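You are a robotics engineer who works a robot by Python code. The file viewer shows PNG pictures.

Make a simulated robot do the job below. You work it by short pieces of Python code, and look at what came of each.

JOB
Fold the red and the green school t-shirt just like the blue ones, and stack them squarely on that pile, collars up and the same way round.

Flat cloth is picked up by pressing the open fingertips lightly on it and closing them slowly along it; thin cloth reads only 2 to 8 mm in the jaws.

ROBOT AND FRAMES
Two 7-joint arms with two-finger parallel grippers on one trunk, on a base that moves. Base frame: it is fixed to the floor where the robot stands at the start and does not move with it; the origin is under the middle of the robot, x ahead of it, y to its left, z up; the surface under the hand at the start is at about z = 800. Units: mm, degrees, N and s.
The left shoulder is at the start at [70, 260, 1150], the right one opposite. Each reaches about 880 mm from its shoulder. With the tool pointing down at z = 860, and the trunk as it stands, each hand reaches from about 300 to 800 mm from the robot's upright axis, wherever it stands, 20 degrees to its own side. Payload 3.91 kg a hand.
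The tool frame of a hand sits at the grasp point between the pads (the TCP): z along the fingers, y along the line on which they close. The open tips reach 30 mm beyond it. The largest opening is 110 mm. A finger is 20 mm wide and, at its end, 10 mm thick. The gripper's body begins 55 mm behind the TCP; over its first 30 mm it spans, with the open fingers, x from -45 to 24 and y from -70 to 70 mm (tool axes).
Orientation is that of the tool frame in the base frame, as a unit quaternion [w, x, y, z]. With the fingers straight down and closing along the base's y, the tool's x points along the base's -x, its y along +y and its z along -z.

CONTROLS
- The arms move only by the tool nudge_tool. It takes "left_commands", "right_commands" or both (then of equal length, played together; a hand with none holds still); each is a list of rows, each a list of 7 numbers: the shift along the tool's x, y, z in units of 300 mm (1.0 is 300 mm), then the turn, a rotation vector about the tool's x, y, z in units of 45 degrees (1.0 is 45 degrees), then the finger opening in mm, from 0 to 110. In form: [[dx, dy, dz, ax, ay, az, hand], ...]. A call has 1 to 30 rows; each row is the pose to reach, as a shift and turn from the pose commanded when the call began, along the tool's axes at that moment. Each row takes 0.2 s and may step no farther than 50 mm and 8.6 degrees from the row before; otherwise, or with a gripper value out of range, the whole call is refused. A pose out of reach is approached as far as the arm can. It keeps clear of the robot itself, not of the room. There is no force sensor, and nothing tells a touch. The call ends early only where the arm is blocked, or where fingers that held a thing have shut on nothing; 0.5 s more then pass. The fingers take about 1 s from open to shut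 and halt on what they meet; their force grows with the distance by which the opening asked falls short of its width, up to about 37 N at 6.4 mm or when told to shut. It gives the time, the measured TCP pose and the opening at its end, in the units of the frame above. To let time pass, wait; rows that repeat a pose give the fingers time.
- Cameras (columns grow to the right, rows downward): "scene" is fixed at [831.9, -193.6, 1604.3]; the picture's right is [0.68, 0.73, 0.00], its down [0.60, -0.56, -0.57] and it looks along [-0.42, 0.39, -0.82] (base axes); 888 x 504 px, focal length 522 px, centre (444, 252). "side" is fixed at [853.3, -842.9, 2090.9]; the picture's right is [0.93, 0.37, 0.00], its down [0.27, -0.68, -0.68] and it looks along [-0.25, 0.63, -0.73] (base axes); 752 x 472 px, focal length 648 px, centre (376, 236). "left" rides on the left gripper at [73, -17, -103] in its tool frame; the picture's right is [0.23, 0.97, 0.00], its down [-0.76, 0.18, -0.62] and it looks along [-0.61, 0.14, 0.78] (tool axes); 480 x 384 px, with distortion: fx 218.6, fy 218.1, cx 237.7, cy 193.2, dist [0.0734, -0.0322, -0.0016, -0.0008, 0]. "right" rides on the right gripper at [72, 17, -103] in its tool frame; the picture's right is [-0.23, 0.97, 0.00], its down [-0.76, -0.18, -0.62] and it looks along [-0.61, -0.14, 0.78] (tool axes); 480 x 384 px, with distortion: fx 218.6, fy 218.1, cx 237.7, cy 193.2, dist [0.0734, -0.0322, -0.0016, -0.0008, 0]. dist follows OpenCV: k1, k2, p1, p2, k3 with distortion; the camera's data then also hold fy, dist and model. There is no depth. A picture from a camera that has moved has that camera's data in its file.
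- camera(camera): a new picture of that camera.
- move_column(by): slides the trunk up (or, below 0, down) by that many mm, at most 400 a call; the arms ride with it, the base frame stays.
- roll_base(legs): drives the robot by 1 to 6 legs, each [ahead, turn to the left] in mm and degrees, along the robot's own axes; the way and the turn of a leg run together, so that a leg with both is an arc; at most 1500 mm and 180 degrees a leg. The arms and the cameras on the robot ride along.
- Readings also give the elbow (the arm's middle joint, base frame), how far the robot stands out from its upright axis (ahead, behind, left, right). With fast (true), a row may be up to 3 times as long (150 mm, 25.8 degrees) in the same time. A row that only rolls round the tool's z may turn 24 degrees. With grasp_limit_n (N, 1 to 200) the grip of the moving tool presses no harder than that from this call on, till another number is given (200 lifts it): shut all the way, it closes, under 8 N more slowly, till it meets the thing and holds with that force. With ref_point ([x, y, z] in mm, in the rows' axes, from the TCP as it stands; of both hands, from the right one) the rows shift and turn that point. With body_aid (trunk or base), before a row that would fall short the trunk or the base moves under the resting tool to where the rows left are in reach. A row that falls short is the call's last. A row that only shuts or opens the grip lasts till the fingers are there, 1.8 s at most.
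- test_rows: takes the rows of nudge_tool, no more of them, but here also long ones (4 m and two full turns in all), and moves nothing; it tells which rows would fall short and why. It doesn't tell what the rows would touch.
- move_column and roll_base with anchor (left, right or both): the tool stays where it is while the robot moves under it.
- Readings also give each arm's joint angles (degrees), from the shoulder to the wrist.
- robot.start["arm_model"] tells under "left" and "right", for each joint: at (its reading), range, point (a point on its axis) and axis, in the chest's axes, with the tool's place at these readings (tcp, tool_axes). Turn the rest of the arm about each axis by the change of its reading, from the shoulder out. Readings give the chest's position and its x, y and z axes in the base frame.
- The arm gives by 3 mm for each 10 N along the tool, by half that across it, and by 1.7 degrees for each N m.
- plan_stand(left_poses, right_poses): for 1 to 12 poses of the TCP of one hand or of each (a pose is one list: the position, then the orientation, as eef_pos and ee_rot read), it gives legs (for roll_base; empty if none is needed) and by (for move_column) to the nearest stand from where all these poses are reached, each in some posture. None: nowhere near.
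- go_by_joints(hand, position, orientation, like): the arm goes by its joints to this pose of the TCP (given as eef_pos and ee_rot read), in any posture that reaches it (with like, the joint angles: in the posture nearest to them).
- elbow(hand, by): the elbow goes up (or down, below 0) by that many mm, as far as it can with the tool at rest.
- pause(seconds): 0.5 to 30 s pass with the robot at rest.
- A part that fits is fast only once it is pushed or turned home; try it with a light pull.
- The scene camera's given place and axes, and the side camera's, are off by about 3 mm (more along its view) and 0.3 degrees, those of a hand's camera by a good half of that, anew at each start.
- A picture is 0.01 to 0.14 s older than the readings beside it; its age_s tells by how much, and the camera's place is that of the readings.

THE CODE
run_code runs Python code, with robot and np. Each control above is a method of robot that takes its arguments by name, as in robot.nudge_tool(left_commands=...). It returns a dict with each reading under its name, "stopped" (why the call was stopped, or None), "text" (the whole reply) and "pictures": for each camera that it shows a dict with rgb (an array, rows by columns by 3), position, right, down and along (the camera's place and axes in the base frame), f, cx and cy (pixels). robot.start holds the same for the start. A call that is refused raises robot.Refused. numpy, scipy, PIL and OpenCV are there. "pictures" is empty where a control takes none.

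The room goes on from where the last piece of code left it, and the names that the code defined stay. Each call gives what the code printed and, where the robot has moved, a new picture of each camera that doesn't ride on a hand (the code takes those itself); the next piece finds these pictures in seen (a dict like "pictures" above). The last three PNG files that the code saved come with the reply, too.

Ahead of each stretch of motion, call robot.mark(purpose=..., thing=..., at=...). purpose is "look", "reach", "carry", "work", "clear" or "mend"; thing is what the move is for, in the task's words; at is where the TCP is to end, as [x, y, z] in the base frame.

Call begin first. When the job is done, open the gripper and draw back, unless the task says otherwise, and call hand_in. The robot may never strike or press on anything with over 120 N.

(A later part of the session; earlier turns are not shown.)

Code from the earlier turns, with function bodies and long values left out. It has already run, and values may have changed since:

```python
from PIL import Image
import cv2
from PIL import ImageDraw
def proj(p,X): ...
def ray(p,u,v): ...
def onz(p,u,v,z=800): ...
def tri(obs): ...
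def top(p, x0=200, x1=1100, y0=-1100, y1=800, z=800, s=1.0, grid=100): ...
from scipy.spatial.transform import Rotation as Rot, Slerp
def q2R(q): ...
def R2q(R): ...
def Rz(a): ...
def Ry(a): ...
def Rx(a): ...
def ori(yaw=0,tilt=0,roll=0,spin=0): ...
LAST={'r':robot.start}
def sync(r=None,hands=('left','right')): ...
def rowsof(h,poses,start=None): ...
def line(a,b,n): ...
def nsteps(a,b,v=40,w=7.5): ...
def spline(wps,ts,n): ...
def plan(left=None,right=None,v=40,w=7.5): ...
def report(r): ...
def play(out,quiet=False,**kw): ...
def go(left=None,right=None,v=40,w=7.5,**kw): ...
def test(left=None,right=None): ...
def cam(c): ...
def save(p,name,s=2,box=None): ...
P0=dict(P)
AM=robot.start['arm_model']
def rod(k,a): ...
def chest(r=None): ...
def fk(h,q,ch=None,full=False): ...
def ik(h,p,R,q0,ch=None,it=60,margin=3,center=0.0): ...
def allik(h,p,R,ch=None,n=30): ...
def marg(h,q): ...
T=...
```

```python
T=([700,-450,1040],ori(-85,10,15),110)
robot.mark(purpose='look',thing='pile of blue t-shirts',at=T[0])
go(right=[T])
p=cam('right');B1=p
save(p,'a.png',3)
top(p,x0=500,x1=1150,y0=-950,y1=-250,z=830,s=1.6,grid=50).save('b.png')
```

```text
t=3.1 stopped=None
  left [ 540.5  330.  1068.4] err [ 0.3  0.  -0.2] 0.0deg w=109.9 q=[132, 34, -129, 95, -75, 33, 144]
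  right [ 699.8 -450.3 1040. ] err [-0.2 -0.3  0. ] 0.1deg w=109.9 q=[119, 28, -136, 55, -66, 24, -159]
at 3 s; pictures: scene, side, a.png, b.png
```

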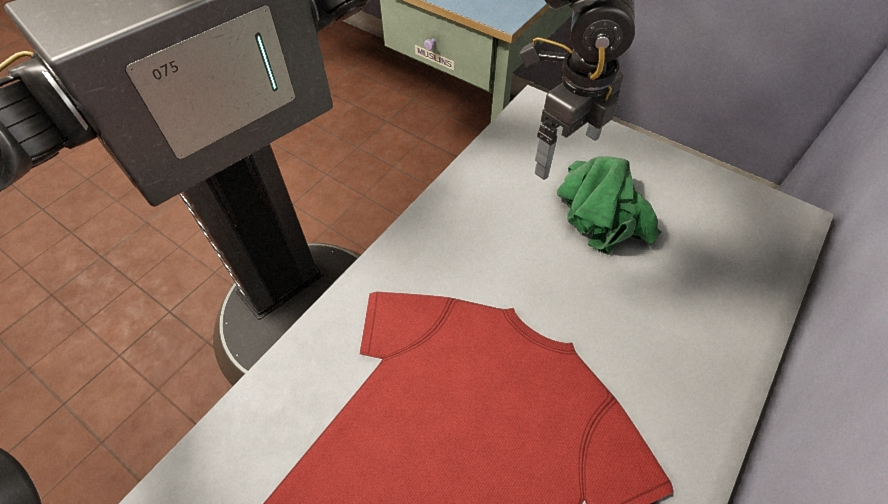

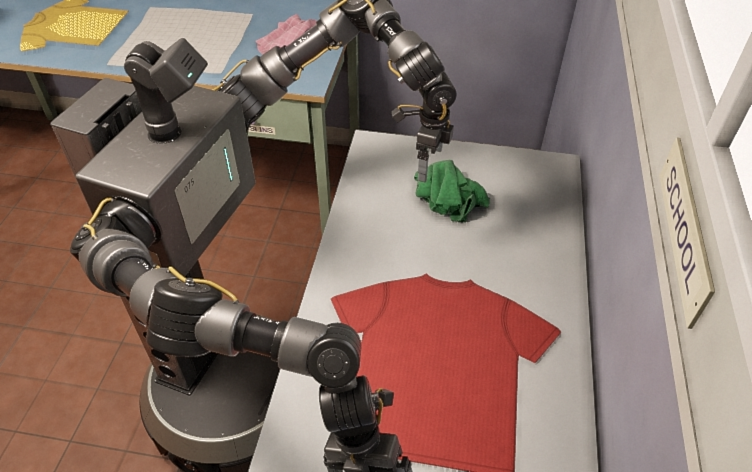

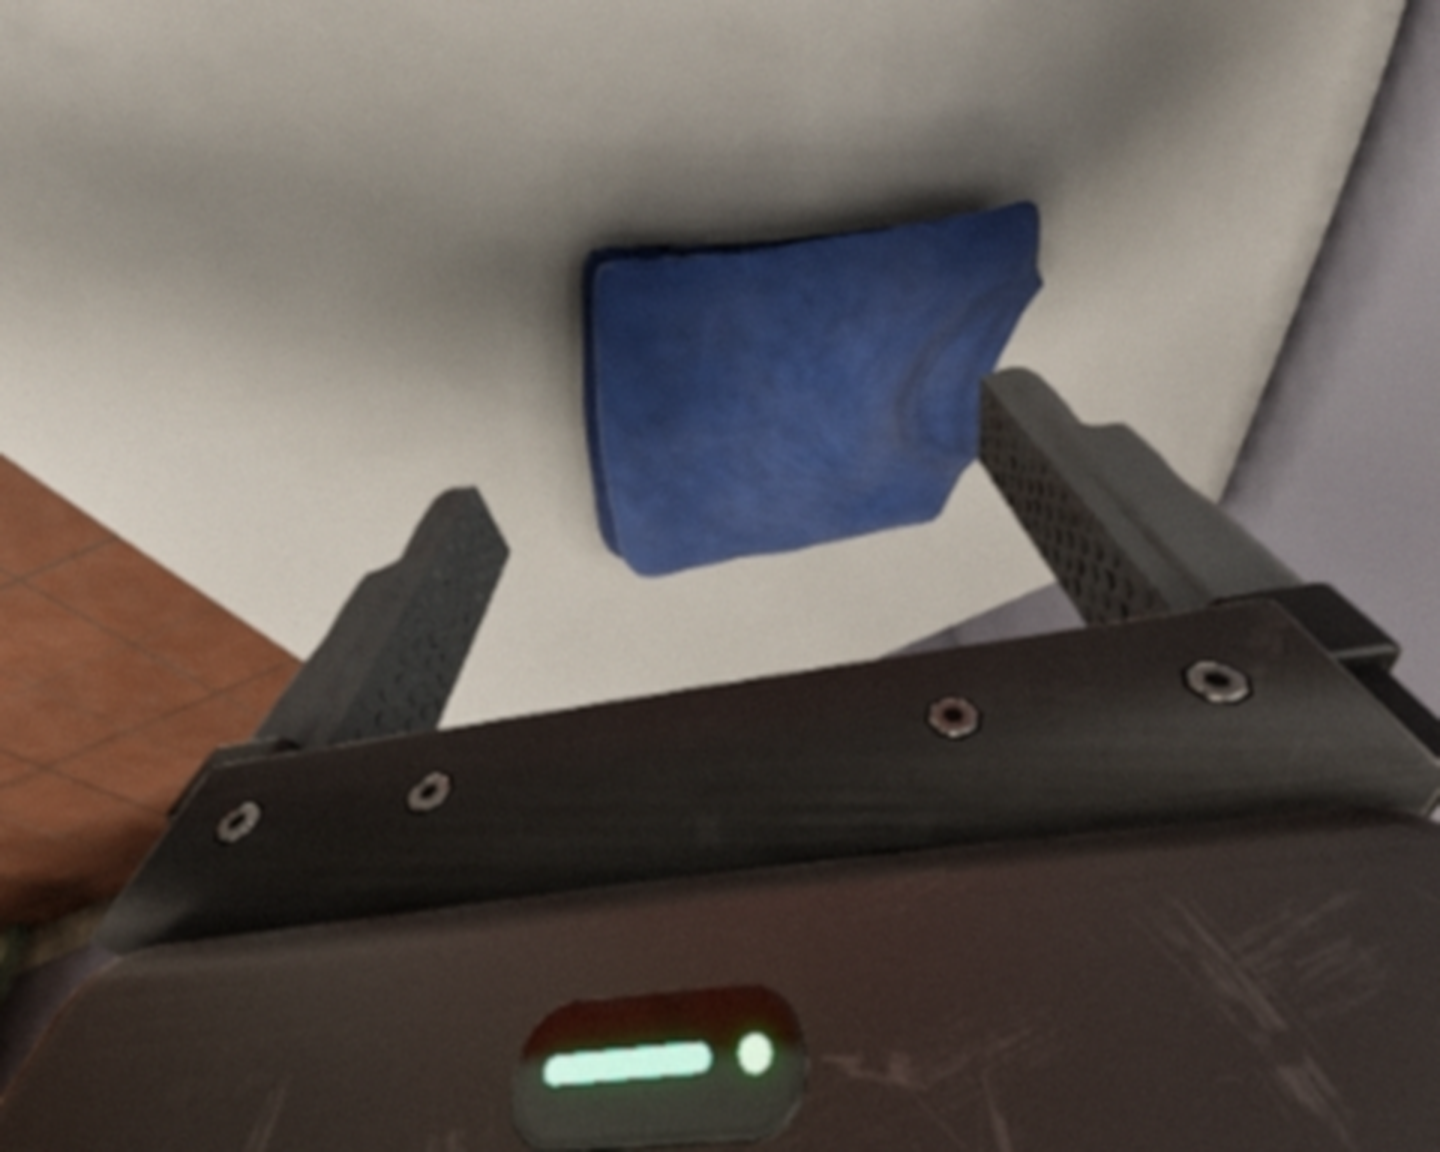

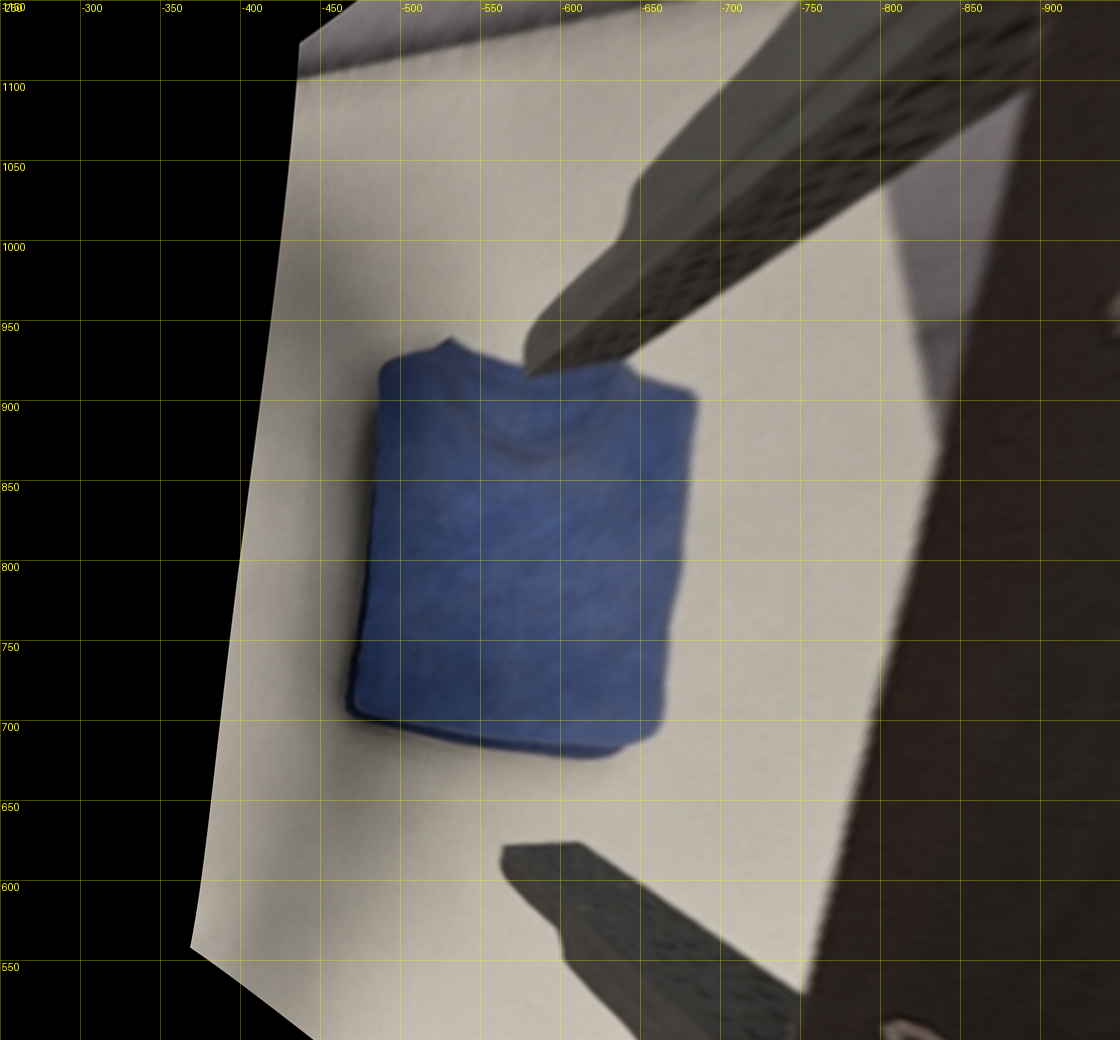

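```python
TA=11.4
def T2B(a,b,z=0): return Rz(TA)@np.array([a,b,z],float)
def B2T(p): return Rz(-TA)@np.array(p,float)
pr=P0['right']
print('feet',B2T(onz(pr,(1165-960)/2,237/2,0)),B2T(onz(pr,(1035-960)/2,205/2,0)))
S,D=P0['scene'],P0['side']
print('chest corner',tri([(S,152,205),(D,178,282)]))
print('chest corner L',tri([(S,332,108),(D,255,182)]))
print('col',tri([(S,262,318),(D,192,392)]),tri([(S,322,275),(D,226,340)]))
for nm,(u,v) in dict(e1=(470,745),e2=(720,505),e3=(1057,171),e4=(1666,429),e5=(1460,1000),e6=(245,1000)).items():
    print(nm,B2T(onz(S,u/2,v/2)).round(0))
save(pr,'a.png',10,(40,210,130,270))
save(B1,'b.png',7,(180,55,360,205))
```

```text
feet [  383.68914161 -1003.51630894     0.        ] [  186.73475    -1245.13203947     0.        ]
chest corner (array([ 116.62922335, -165.56399439,  966.78191732]), [array([-0.2, -1.8]), array([0.5, 1.2])])
chest corner L (array([114.91386646, 188.04012322, 962.56115277]), [array([ 0.1, -2.3]), array([0.3, 1.6])])
col (array([-69.76381347, -90.70397369, 233.77906025]), [array([-0.5, -1.8]), array([1. , 1.4])]) (array([-78.62352012, 128.76788599, 221.02645609]), [array([-0.2, -1. ]), array([0.5, 0.8])])
e1 [ 312. -287.  800.]
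e2 [321.  11. 800.]
e3 [327. 625. 800.]
e4 [1022.  628.  800.]
e5 [1026.   -8.  800.]
e6 [ 329. -508.  800.]
at 3 s; pictures: a.png, b.png
```

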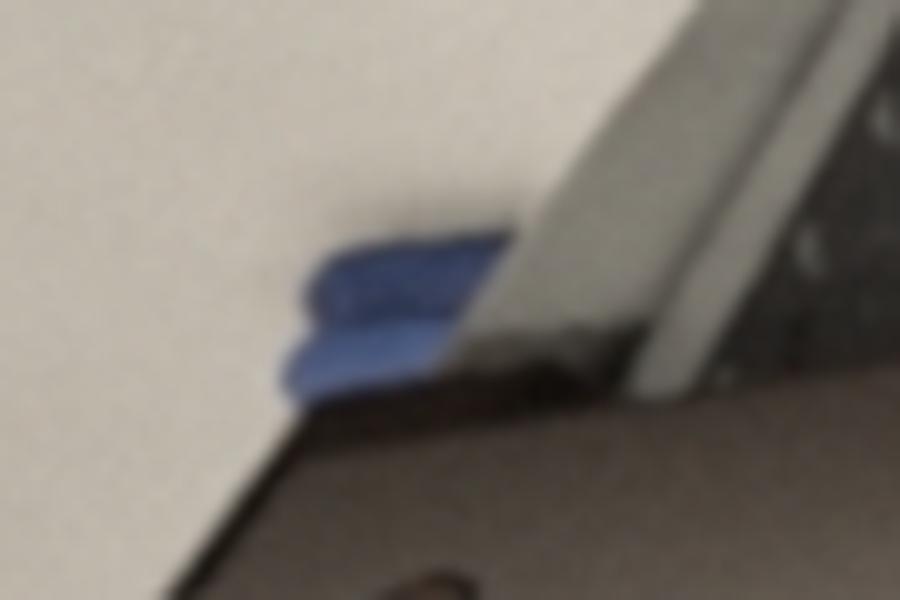

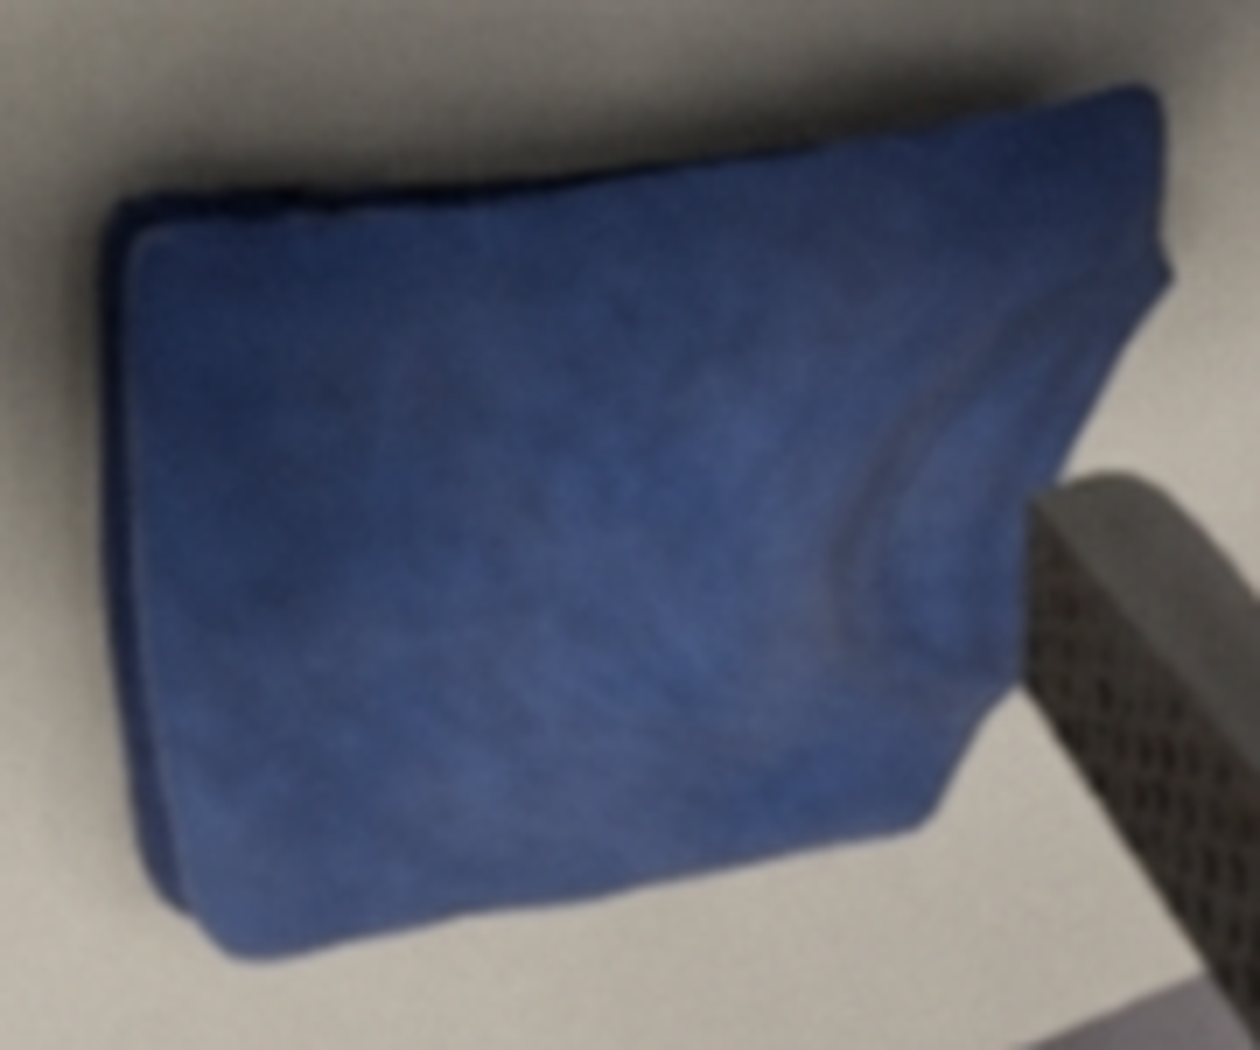

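```python
print(tri([(pr,68.5,248),(B1,213,191)]));print(tri([(pr,70.5,240),(B1,201.5,181.5)]))
def topT(p,a0=300,a1=1050,b0=-500,b1=650,z=800,s=1.3,grid=50,gain=1.0):
    W=int((b1-b0)*s);H=int((a1-a0)*s)
    bs=b1-(np.arange(W)+.5)/s;as_=a1-(np.arange(H)+.5)/s
    A,Bb=np.meshgrid(as_,bs,indexing='ij')
    X=np.stack([A,Bb,np.full_like(A,z)],-1)@Rz(TA).T
    uv=np.nan_to_num(proj(p,X),nan=-10).astype(np.float32)
    off=0.5 if 'dist' not in p else 0.0
    im=cv2.remap(p['rgb'],uv[...,0]-off,uv[...,1]-off,cv2.INTER_CUBIC)
    im=Image.fromarray(np.clip(im*gain,0,255).astype(np.uint8))
    if grid:
        d=ImageDraw.Draw(im,'RGBA')
        for x in range(int(np.ceil(a0/grid)*grid),int(a1)+1,grid):
            d.line([(0,(a1-x)*s),(W,(a1-x)*s)],fill=(255,255,0,70 if x%100==0 else 30));d.text((2,(a1-x)*s+1),str(x),fill=(255,255,0,255))
        for y in range(int(np.ceil(b0/grid)*grid),int(b1)+1,grid):
            d.line([((b1-y)*s,0),((b1-y)*s,H)],fill=(255,255,0,70 if y%100==0 else 30));d.text(((b1-y)*s+2,2),str(y),fill=(255,255,0,255))
    return im
kw=dict(a0=350,a1=1000,b0=-480,b1=130,s=1.5)
def hcat(ims):
    W=sum(i.width for i in ims);H=max(i.height for i in ims);o=Image.new('RGB',(W,H));x=0
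    for i in ims:o.paste(i,(x,0));x+=i.width
    return o
hcat([topT(P0['side'],**kw),topT(P0['scene'],**kw)]).save('a.png')
hcat([topT(P0['right'],**kw),topT(P0['left'],**kw)]).save('b.png')
```

```text
(array([ 691.86712351, -649.19965786,  837.86409935]), [array([-0.5,  0.2]), array([ 0. , -0.6])])
(array([ 675.32068353, -635.08045459,  824.20491744]), [array([ 1. , -0.3]), array([-0.1,  1.1])])
at 3 s; pictures: a.png, b.png
```

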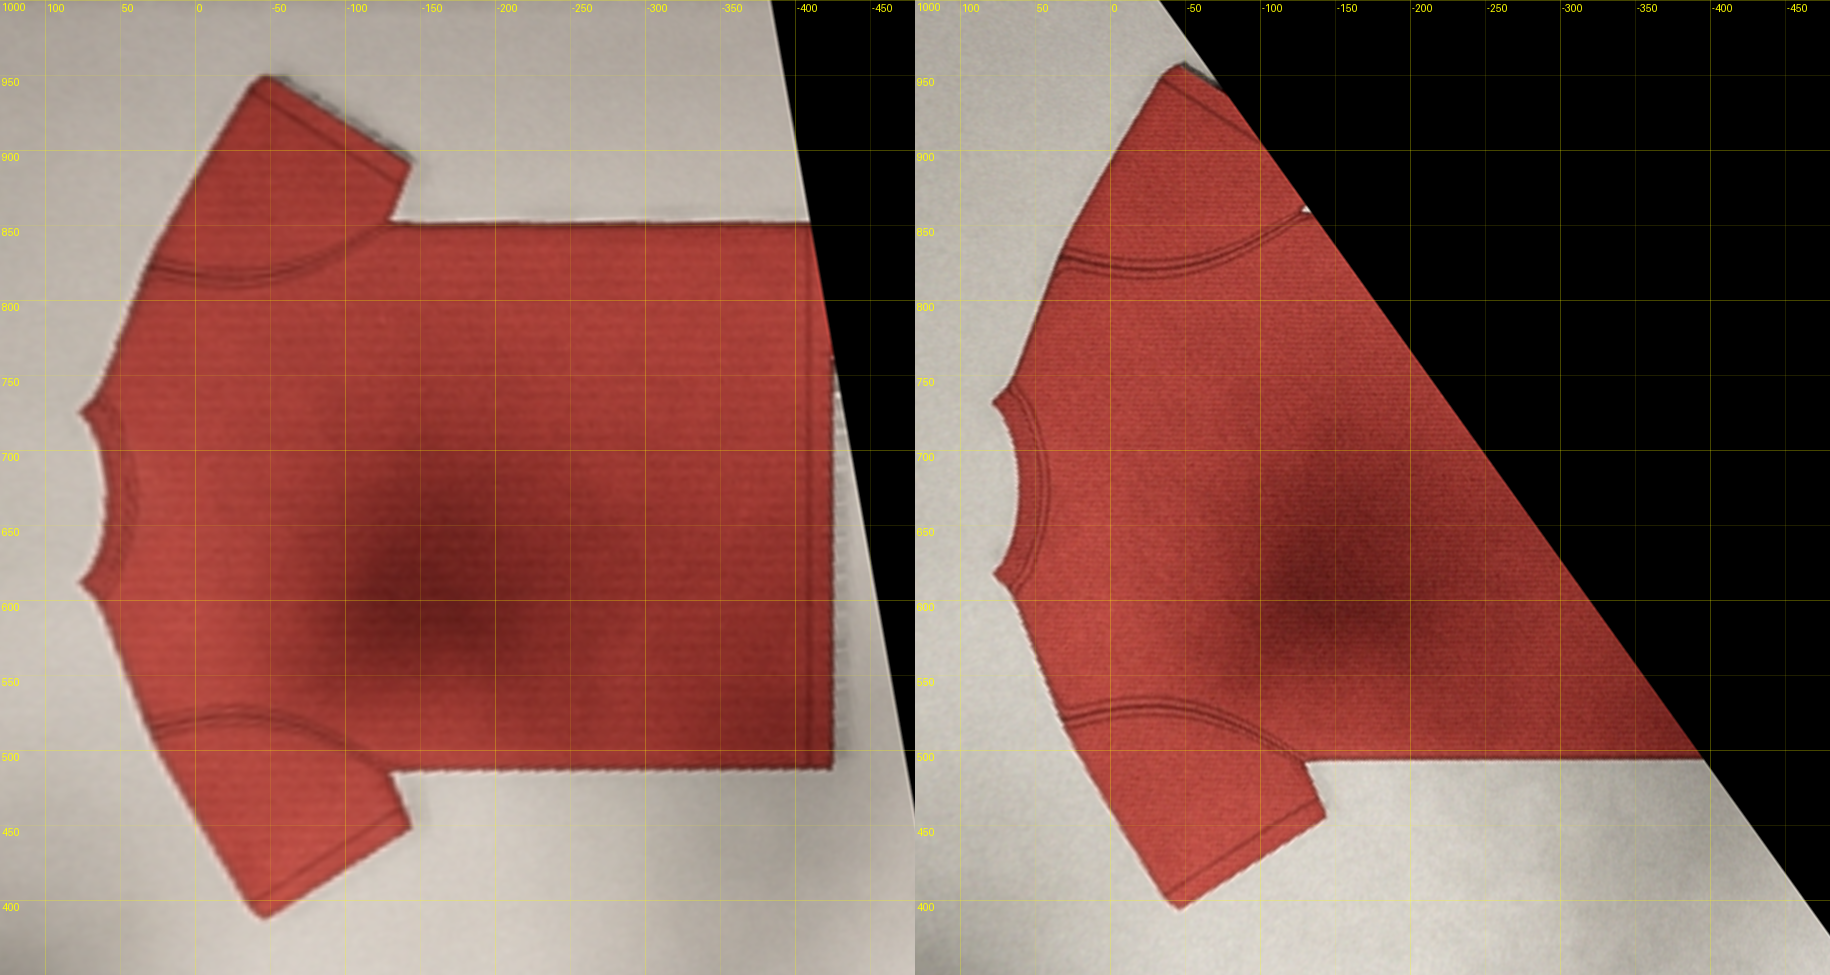

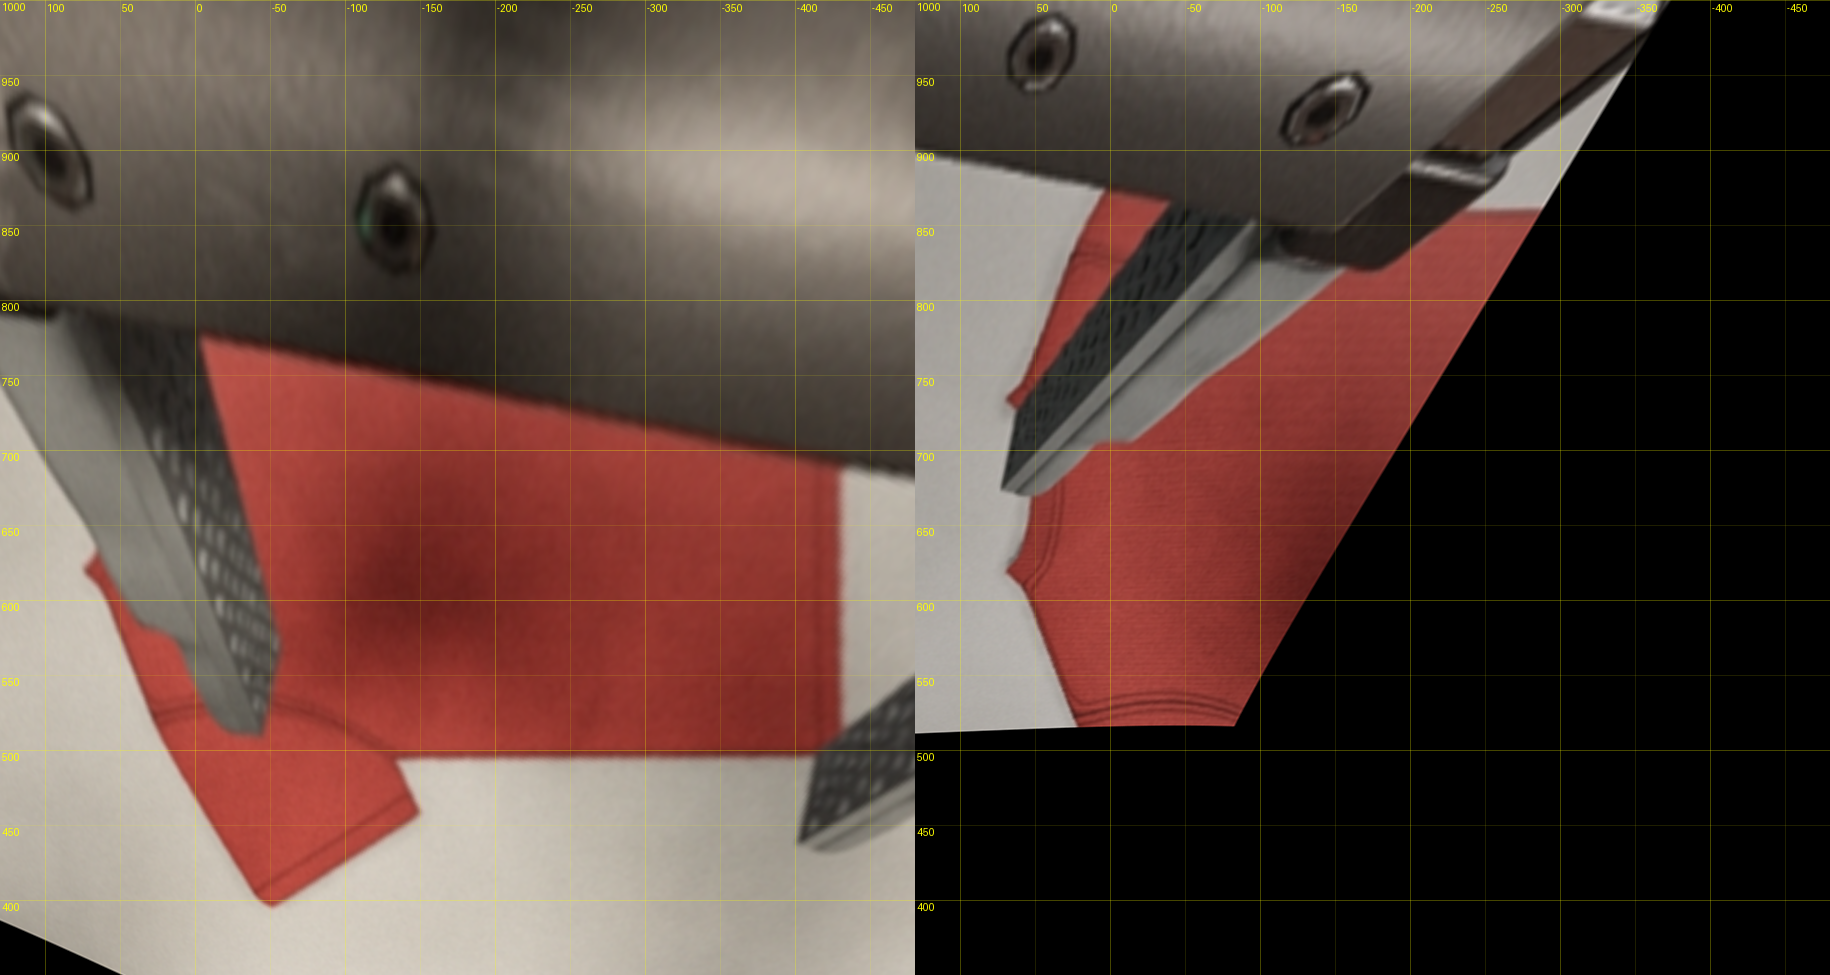

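```python
def oriT(yaw=0,tilt=0,roll=0,spin=180): return ori(TA+yaw,tilt,roll,spin)
def tip(a,b,z,R,g):
    # pose whose fingertip middle is at table coords (a,b,z)
    return (T2B(a,b,z)-30*R[:,2],R,g)
def chs(a0,b0,hd=0,dz=0): return T2B(a0,b0,1150+dz),Rz(TA+hd)
QN=np.array([100,25,-112,90,-65,0,-25.])
def feas(h,pose,ch,q0=QN):
    q,e,a=ik(h,pose[0],pose[1],q0,ch,it=70,center=0.3)
    return (round(marg(h,q)) if e<2 and a<1 else -round(e+a*3)),q
cases=[('nS0','left',408,-48,25),('nS1','left',750,-48,-15),('nH0','right',505,-400,25),('nH1','right',655,-400,-25),
       ('fS0','left',942,-48,10),('fS1','left',600,-48,45),('fH0','right',846,-400,0),('fH1','right',695,-400,45)]
print([c[0] for c in cases])
for a0 in(140,200,260,320):
  for b0 in(-230,):
    for dz in(0,80,160):
        print(a0,b0,dz,[feas(h,tip(a,b,802,oriT(0,t),0),chs(a0,b0,0,dz))[0] for _,h,a,b,t in cases])
```

```text
['nS0', 'nS1', 'nH0', 'nH1', 'fS0', 'fS1', 'fH0', 'fH1']
140 -230 0 [-119, 11, -37, 14, -64, -19, 3, 12]
140 -230 80 [-64, 4, 4, 13, -78, -14, -24, 33]
140 -230 160 [-35, -30, 8, 15, -103, 8, -51, 44]
200 -230 0 [-158, 14, -86, 16, 14, -61, 14, 3]
200 -230 80 [-101, 14, -33, 15, -6, -50, 15, 3]
200 -230 160 [-65, 14, -16, 15, -37, 23, 21, 28]
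260 -230 0 [-193, 16, -129, 17, 16, -108, 16, -32]
260 -230 80 [-135, 16, -73, 17, 18, 4, 17, -30]
260 -230 160 [6, 16, -47, 16, 23, 12, 17, 23]
320 -230 0 [-226, 17, -166, 18, 17, -156, 17, -76]
320 -230 80 [-165, 17, -110, 18, 19, -16, 18, -66]
320 -230 160 [-13, 17, 8, 17, 21, 3, 18, 18]
at 3 s; pictures: none, as the robot has not moved
```

```python
def tiltrange(h,a,b,z,ch,yaw=0,spin=180):
    ok=[t for t in range(-40,55,10) if feas(h,tip(a,b,z,oriT(yaw,t,0,spin),0),ch)[0]>=5]
    return (min(ok),max(ok)) if ok else None
print([c[0] for c in cases])
for a0,dz in((60,0),(100,0),(140,0),(140,100),(180,0),(180,100),(220,100),(260,100)):
    print(a0,dz,[tiltrange(h,a,b,802,chs(a0,-230,0,dz)) for _,h,a,b,t in cases])
```

```text
['nS0', 'nS1', 'nH0', 'nH1', 'fS0', 'fS1', 'fH0', 'fH1']
60 0 [(-40, 0), (0, 50), (-40, 30), (-10, 50), (50, 50), (-20, 50), (20, 50), (-10, 50)]
100 0 [(-40, -10), (0, 50), (-40, 20), (-20, 50), (40, 50), (-30, 40), (10, 50), (-10, 50)]
140 0 [(-40, -20), (-10, 50), (-40, 0), (-30, 40), (30, 50), (-40, 30), (10, 50), (-20, 50)]
140 100 [(-40, 0), (-10, 50), (-40, 50), (-30, 50), (30, 50), (-40, 50), (10, 50), (-20, 50)]
180 0 [(-40, -30), (-20, 50), (-40, -10), (-40, 40), (20, 50), (-40, 20), (0, 50), (-30, 40)]
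180 100 [(-40, -10), (-20, 50), (-40, 10), (-30, 50), (20, 50), (-40, 50), (0, 50), (-30, 50)]
220 100 [(-40, -20), (-20, 50), (-40, 0), (-40, 50), (10, 50), (-40, 50), (-10, 50), (-30, 50)]
260 100 [(-40, -30), (-30, 50), (-40, -10), (-40, 50), (0, 50), (-40, 20), (-10, 50), (-40, 50)]
at 3 s; pictures: none, as the robot has not moved
```

```python
cs=[('left',418,-45),('left',745,-45),('right',512,-405),('right',650,-405),('left',934,-45),('left',607,-45),('right',840,-405),('right',702,-405)]
def q0for(h,spin): 
    q=QN.copy();q[6]=-25+(1 if h=='left' else -1)*(((spin+180)+180)%360-180);return q
for a0,b0,dz in((110,-230,0),(110,-230,80),(110,-230,140),(140,-230,100),(140,-260,140),(270,-230,80),(290,-230,80),(290,-260,100)):
    print(a0,b0,dz,[feas(h,tip(a,b,802,oriT(0,0,0,-90),0),chs(a0,b0,0,dz),q0for(h,-90))[0] for h,a,b in cs])
for h,a,b in cs[:4]:
    print(h,np.round(feas(h,tip(a,b,802,oriT(0,0,0,-90),0),chs(110,-230,0,80),q0for(h,-90))[1]))
```

```text
110 -230 0 [-17, 15, 17, 18, -152, 17, -39, 18]
110 -230 80 [8, 15, 17, 19, -164, 17, -53, 19]
110 -230 140 [15, 16, 18, 20, -178, 18, -70, 22]
140 -230 100 [6, 16, 17, 19, -132, 18, -23, 20]
140 -260 140 [12, 17, 17, 20, -139, 18, -42, 20]
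270 -230 80 [-76, 17, -17, 17, 15, 13, 19, 18]
290 -230 80 [-85, 17, -30, 17, 15, 10, 19, 17]
290 -260 100 [-75, 17, 3, 17, 15, 11, 19, 18]
left [  85.   20. -123.  136.  -68.  -27.  111.]
left [  84.   10. -111.   52.  -69.    8.   45.]
right [  86.   24. -116.  118.  -67.  -16.  -88.]
right [  87.   19. -114.   87.  -65.   -2. -113.]
at 3 s; pictures: none, as the robot has not moved
```

```python
def basepose(r=None):
    r=r or LAST['r'];x,y,h=r['robot x, y, heading'];t=B2T([x,y,0]);return t[0],t[1],h-TA
def drive(legs,**kw):
    r=robot.roll_base(legs=[[float(a),float(b)] for a,b in legs],**kw);LAST['r']=r;sync(r);report(r);print('  base',np.round(basepose(),1),r['chest position']);return r
def column(by,**kw):
    r=robot.move_column(by=by,**kw);LAST['r']=r;sync(r);report(r);print('  chest',r['chest position']);return r
def legs_to(a,b,hd,back=False):
    a0,b0,h0=basepose();d=np.hypot(a-a0,b-b0);th=np.degrees(np.arctan2(b-b0,a-a0))
    if back: th+=180;d=-d
    w=lambda x:(x+180)%360-180
    return [[0,w(th-h0)],[d,0],[0,w(hd-th)]]
robot.mark(purpose='reach',thing='red t-shirt, near sleeve and hem corner',at=T2B(512,-405,832).tolist())
TR=([430,-200,930],ori(0,0,0,-90),44)
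TL=([420,220,950],ori(0,0,0,-90),44)
print(test(left=[TL],right=[TR]))
go(left=[TL],right=[TR])
column(120)
L=legs_to(115,-230,0);print(L)
drive(L)
```

```text
every row is in reach
t=6.2 stopped=None
  left [420.  219.8 950.3] err [ 0.  -0.2  0.3] 0.2deg w=43.8 q=[124, 29, -125, 130, -59, 12, 95]
  right [ 430.1 -200.2  930.6] err [ 0.1 -0.2  0.6] 0.2deg w=44.1 q=[114, 29, -115, 126, -68, 10, -85]
t=8.3 stopped=None
  left [ 420.7  219.9 1069.1] err [0. 0. 0.] 0.0deg w=43.8 q=[124, 29, -125, 130, -59, 12, 95]
  right [ 430.5 -200.5 1049.3] err [0. 0. 0.] 0.0deg w=44.1 q=[114, 29, -116, 126, -67, 10, -86]
  chest [0.7, -0.1, 1270.2]
[[0, np.float64(-51.217835837798646)], [np.float64(254.06792638794798), 0], [0, np.float64(62.717835837798646)]]
t=15.3 stopped=None
  left [ 525.1  105.2 1069.7] err [0. 0. 0.] 0.0deg w=43.8 q=[124, 29, -125, 130, -59, 12, 95]
  right [ 622.  -303.3 1049.8] err [0. 0. 0.] 0.0deg w=44.1 q=[114, 29, -115, 126, -67, 10, -85]
  base [ 117.2 -226.5    0.8] [160.3, -196.8, 1270.2]
at 15 s; pictures: scene, side
```

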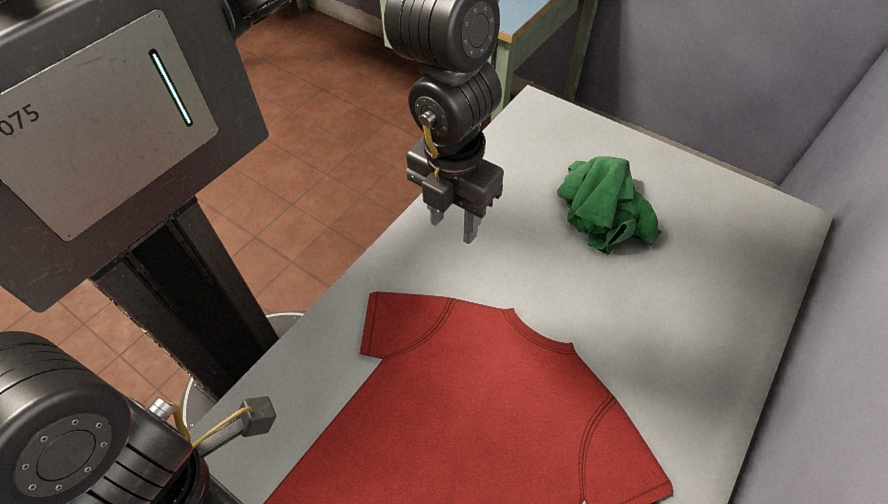

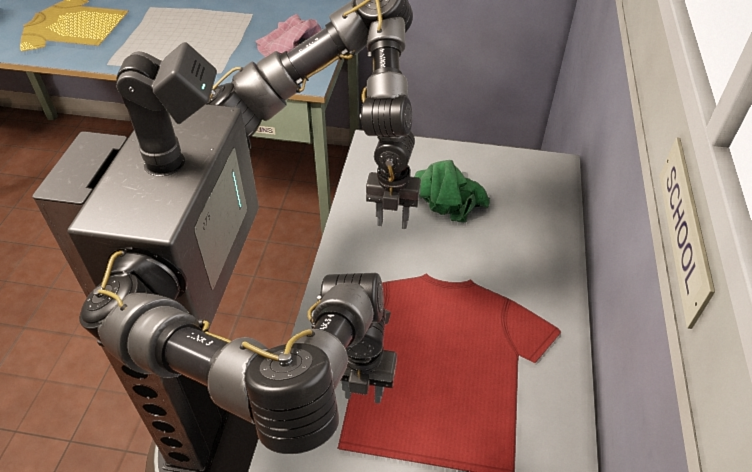

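```python
pl=cam('left');prr=cam('right');B2=prr
hcat([Image.fromarray(pl['rgb']).resize((960,768),Image.LANCZOS),Image.fromarray(prr['rgb']).resize((960,768),Image.LANCZOS)]).save('a.png')
hcat([topT(pl,350,1000,-480,130,805,1.4),topT(prr,350,1000,-900,-300,805,1.4)]).save('b.png')
```

```text
at 15 s; pictures: a.png, b.png
```

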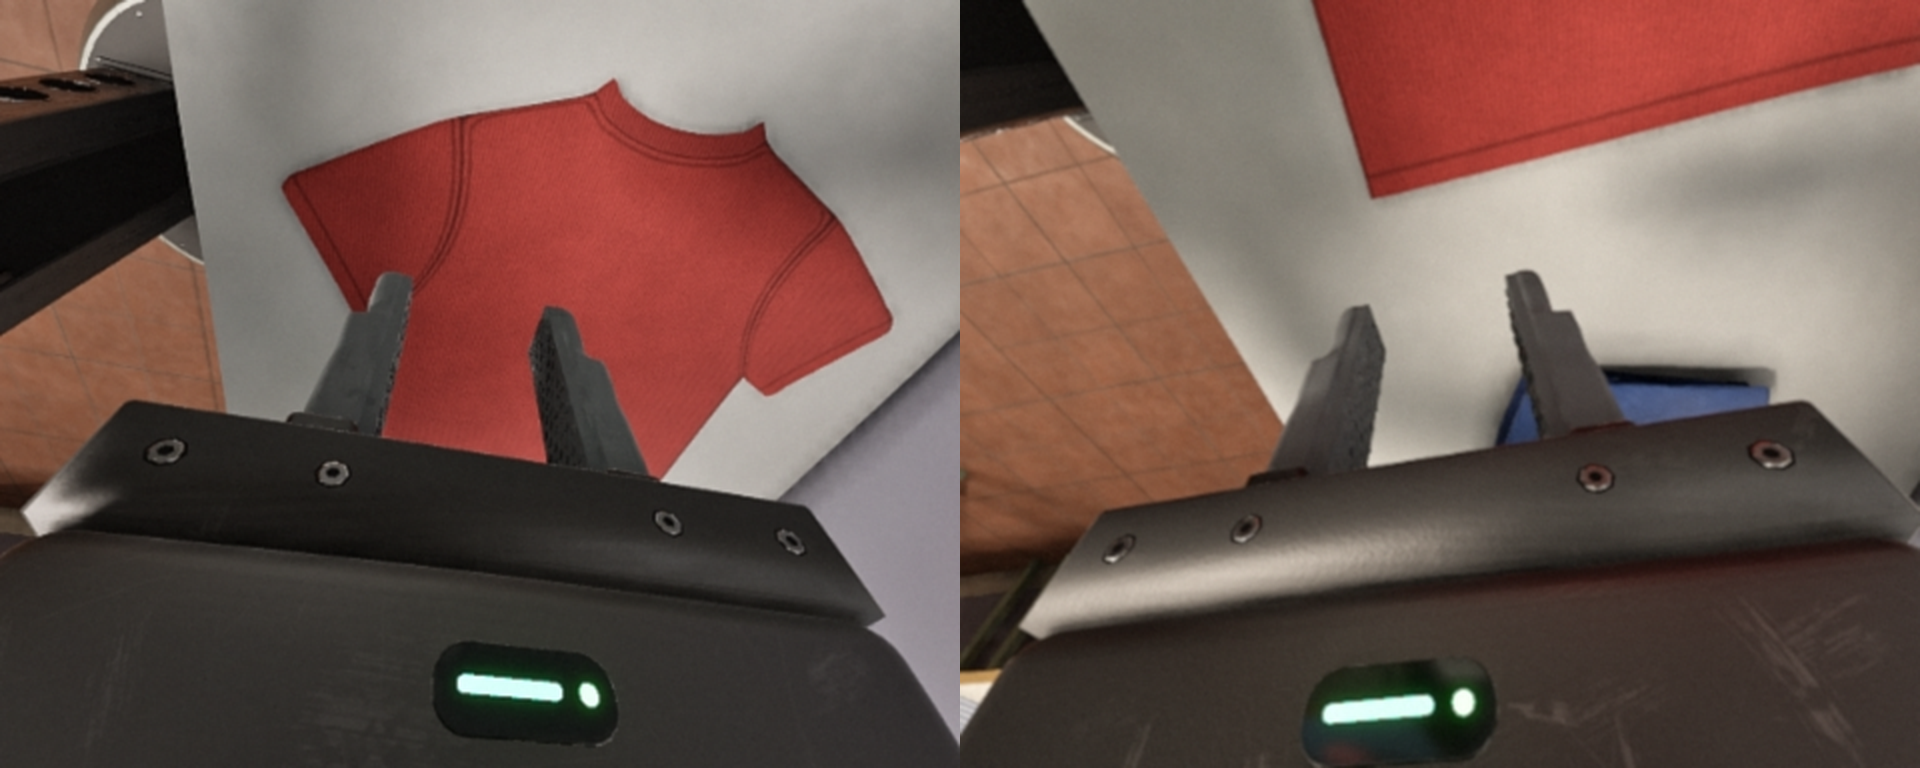

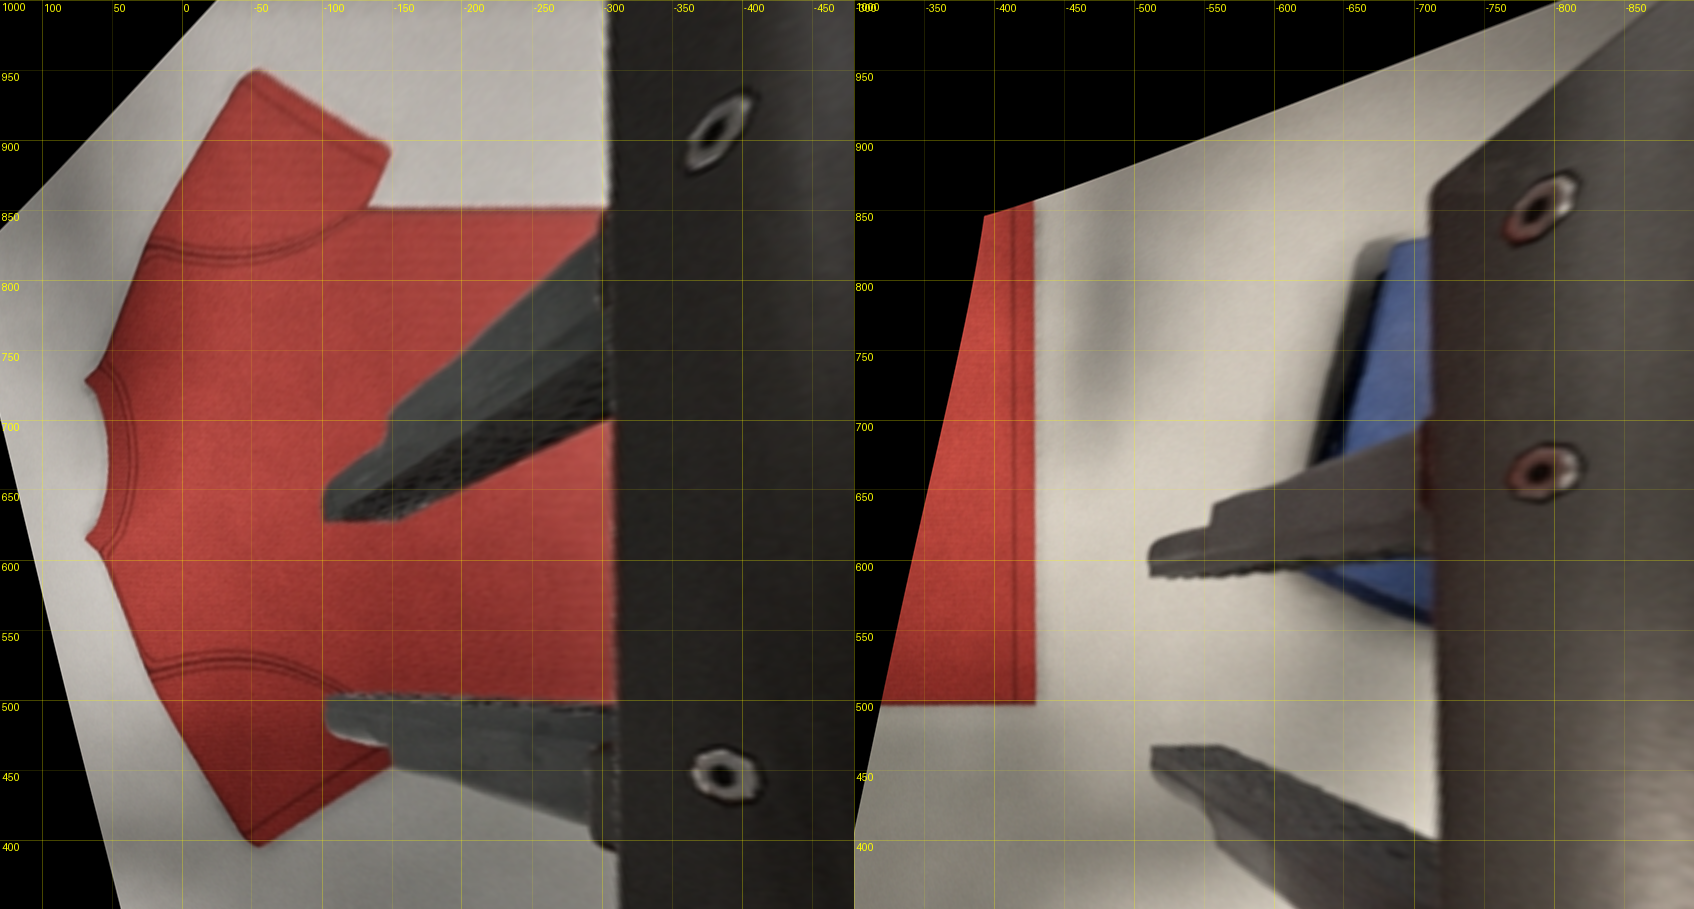

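```python
RV=oriT(0,0,0,-90)
def tipT(h,r=None):
    r=r or LAST['r'];return B2T(np.array(r[h+'_eef_pos'])+30*q2R(r[h+'_ee_rot'])[:,2])
def tips(): print('  tips',[tipT(h).round(1).tolist() for h in('left','right')])
robot.mark(purpose='reach',thing='red t-shirt, near sleeve and hem corner',at=T2B(522,-412,830).tolist())
Lw=[tip(428,-52,850,RV,44),tip(423,-53,812,RV,44),tip(423,-53,802,RV,44)]
Rw=[tip(523,-412,850,RV,44),tip(522,-412,812,RV,44),tip(522,-412,802,RV,44)]
print(test(left=Lw,right=Rw))
go(left=Lw,right=Rw,v=[40,22,7]);tips()
pl=cam('left');prr=cam('right')
def hands(name='a.png',s=2):
    pl=cam('left');prr=cam('right')
    hcat([Image.fromarray(p['rgb']).resize((480*s,384*s),Image.LANCZOS) for p in(pl,prr)]).save(name);return pl,prr
hands()
```

```text
every row is in reach
t=17.8 stopped=None
  left [424.8  31.7 832.6] err [-0.3  0.   0.6] 0.2deg w=43.8 q=[82, 16, -128, 129, -62, -30, 108]
  right [ 593.1 -300.3  832.6] err [-0.   0.4  0.6] 0.3deg w=44.1 q=[86, 24, -125, 114, -57, -18, -93]
  tips [[422.7, -52.8, 802.6], [521.9, -411.6, 802.6]]
at 18 s; pictures: scene, side, a.png
```

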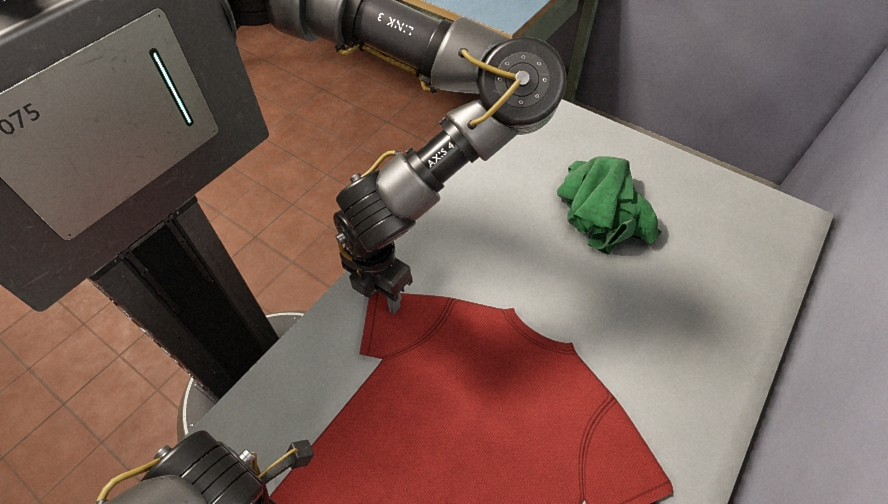

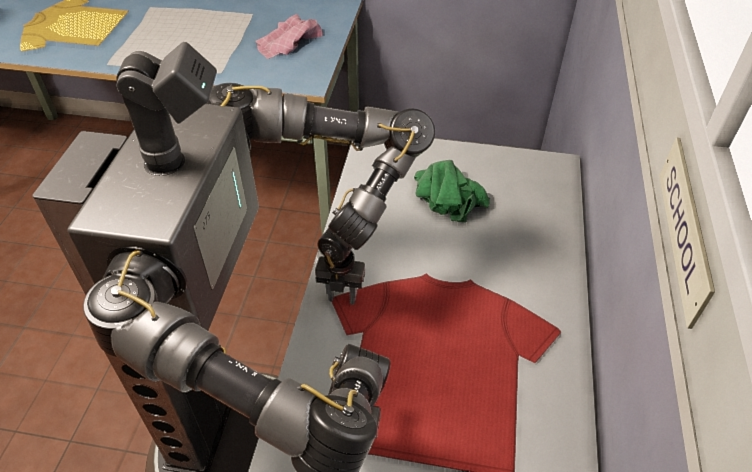

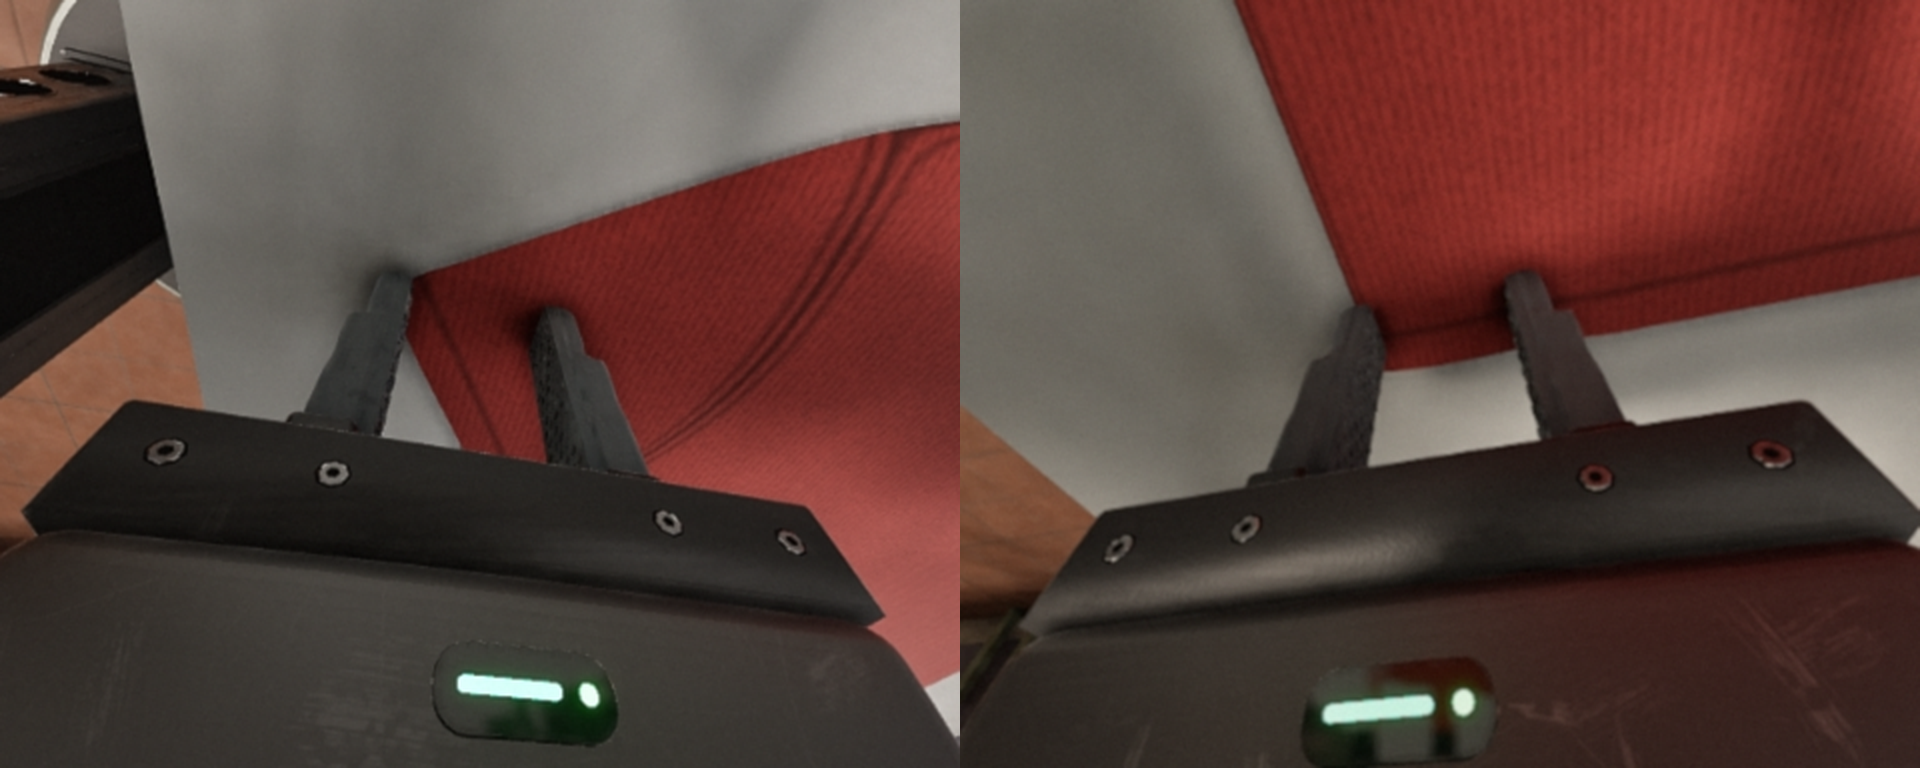

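```python
go(left=[tip(423,-53,799,RV,44)],right=[tip(522,-412,799,RV,44)],v=3);tips()
hands()
```

```text
t=18.4 stopped=None
  left [424.7  31.7 832. ] err [-0.4  0.   3. ] 0.3deg w=43.8 q=[82, 16, -128, 129, -62, -30, 107]
  right [ 592.9 -300.3  832. ] err [-0.2  0.4  3. ] 0.4deg w=43.8 q=[86, 24, -126, 114, -57, -18, -93]
  tips [[422.6, -52.7, 802.0], [522.1, -411.5, 802.0]]
at 18 s; pictures: scene, side, a.png
```

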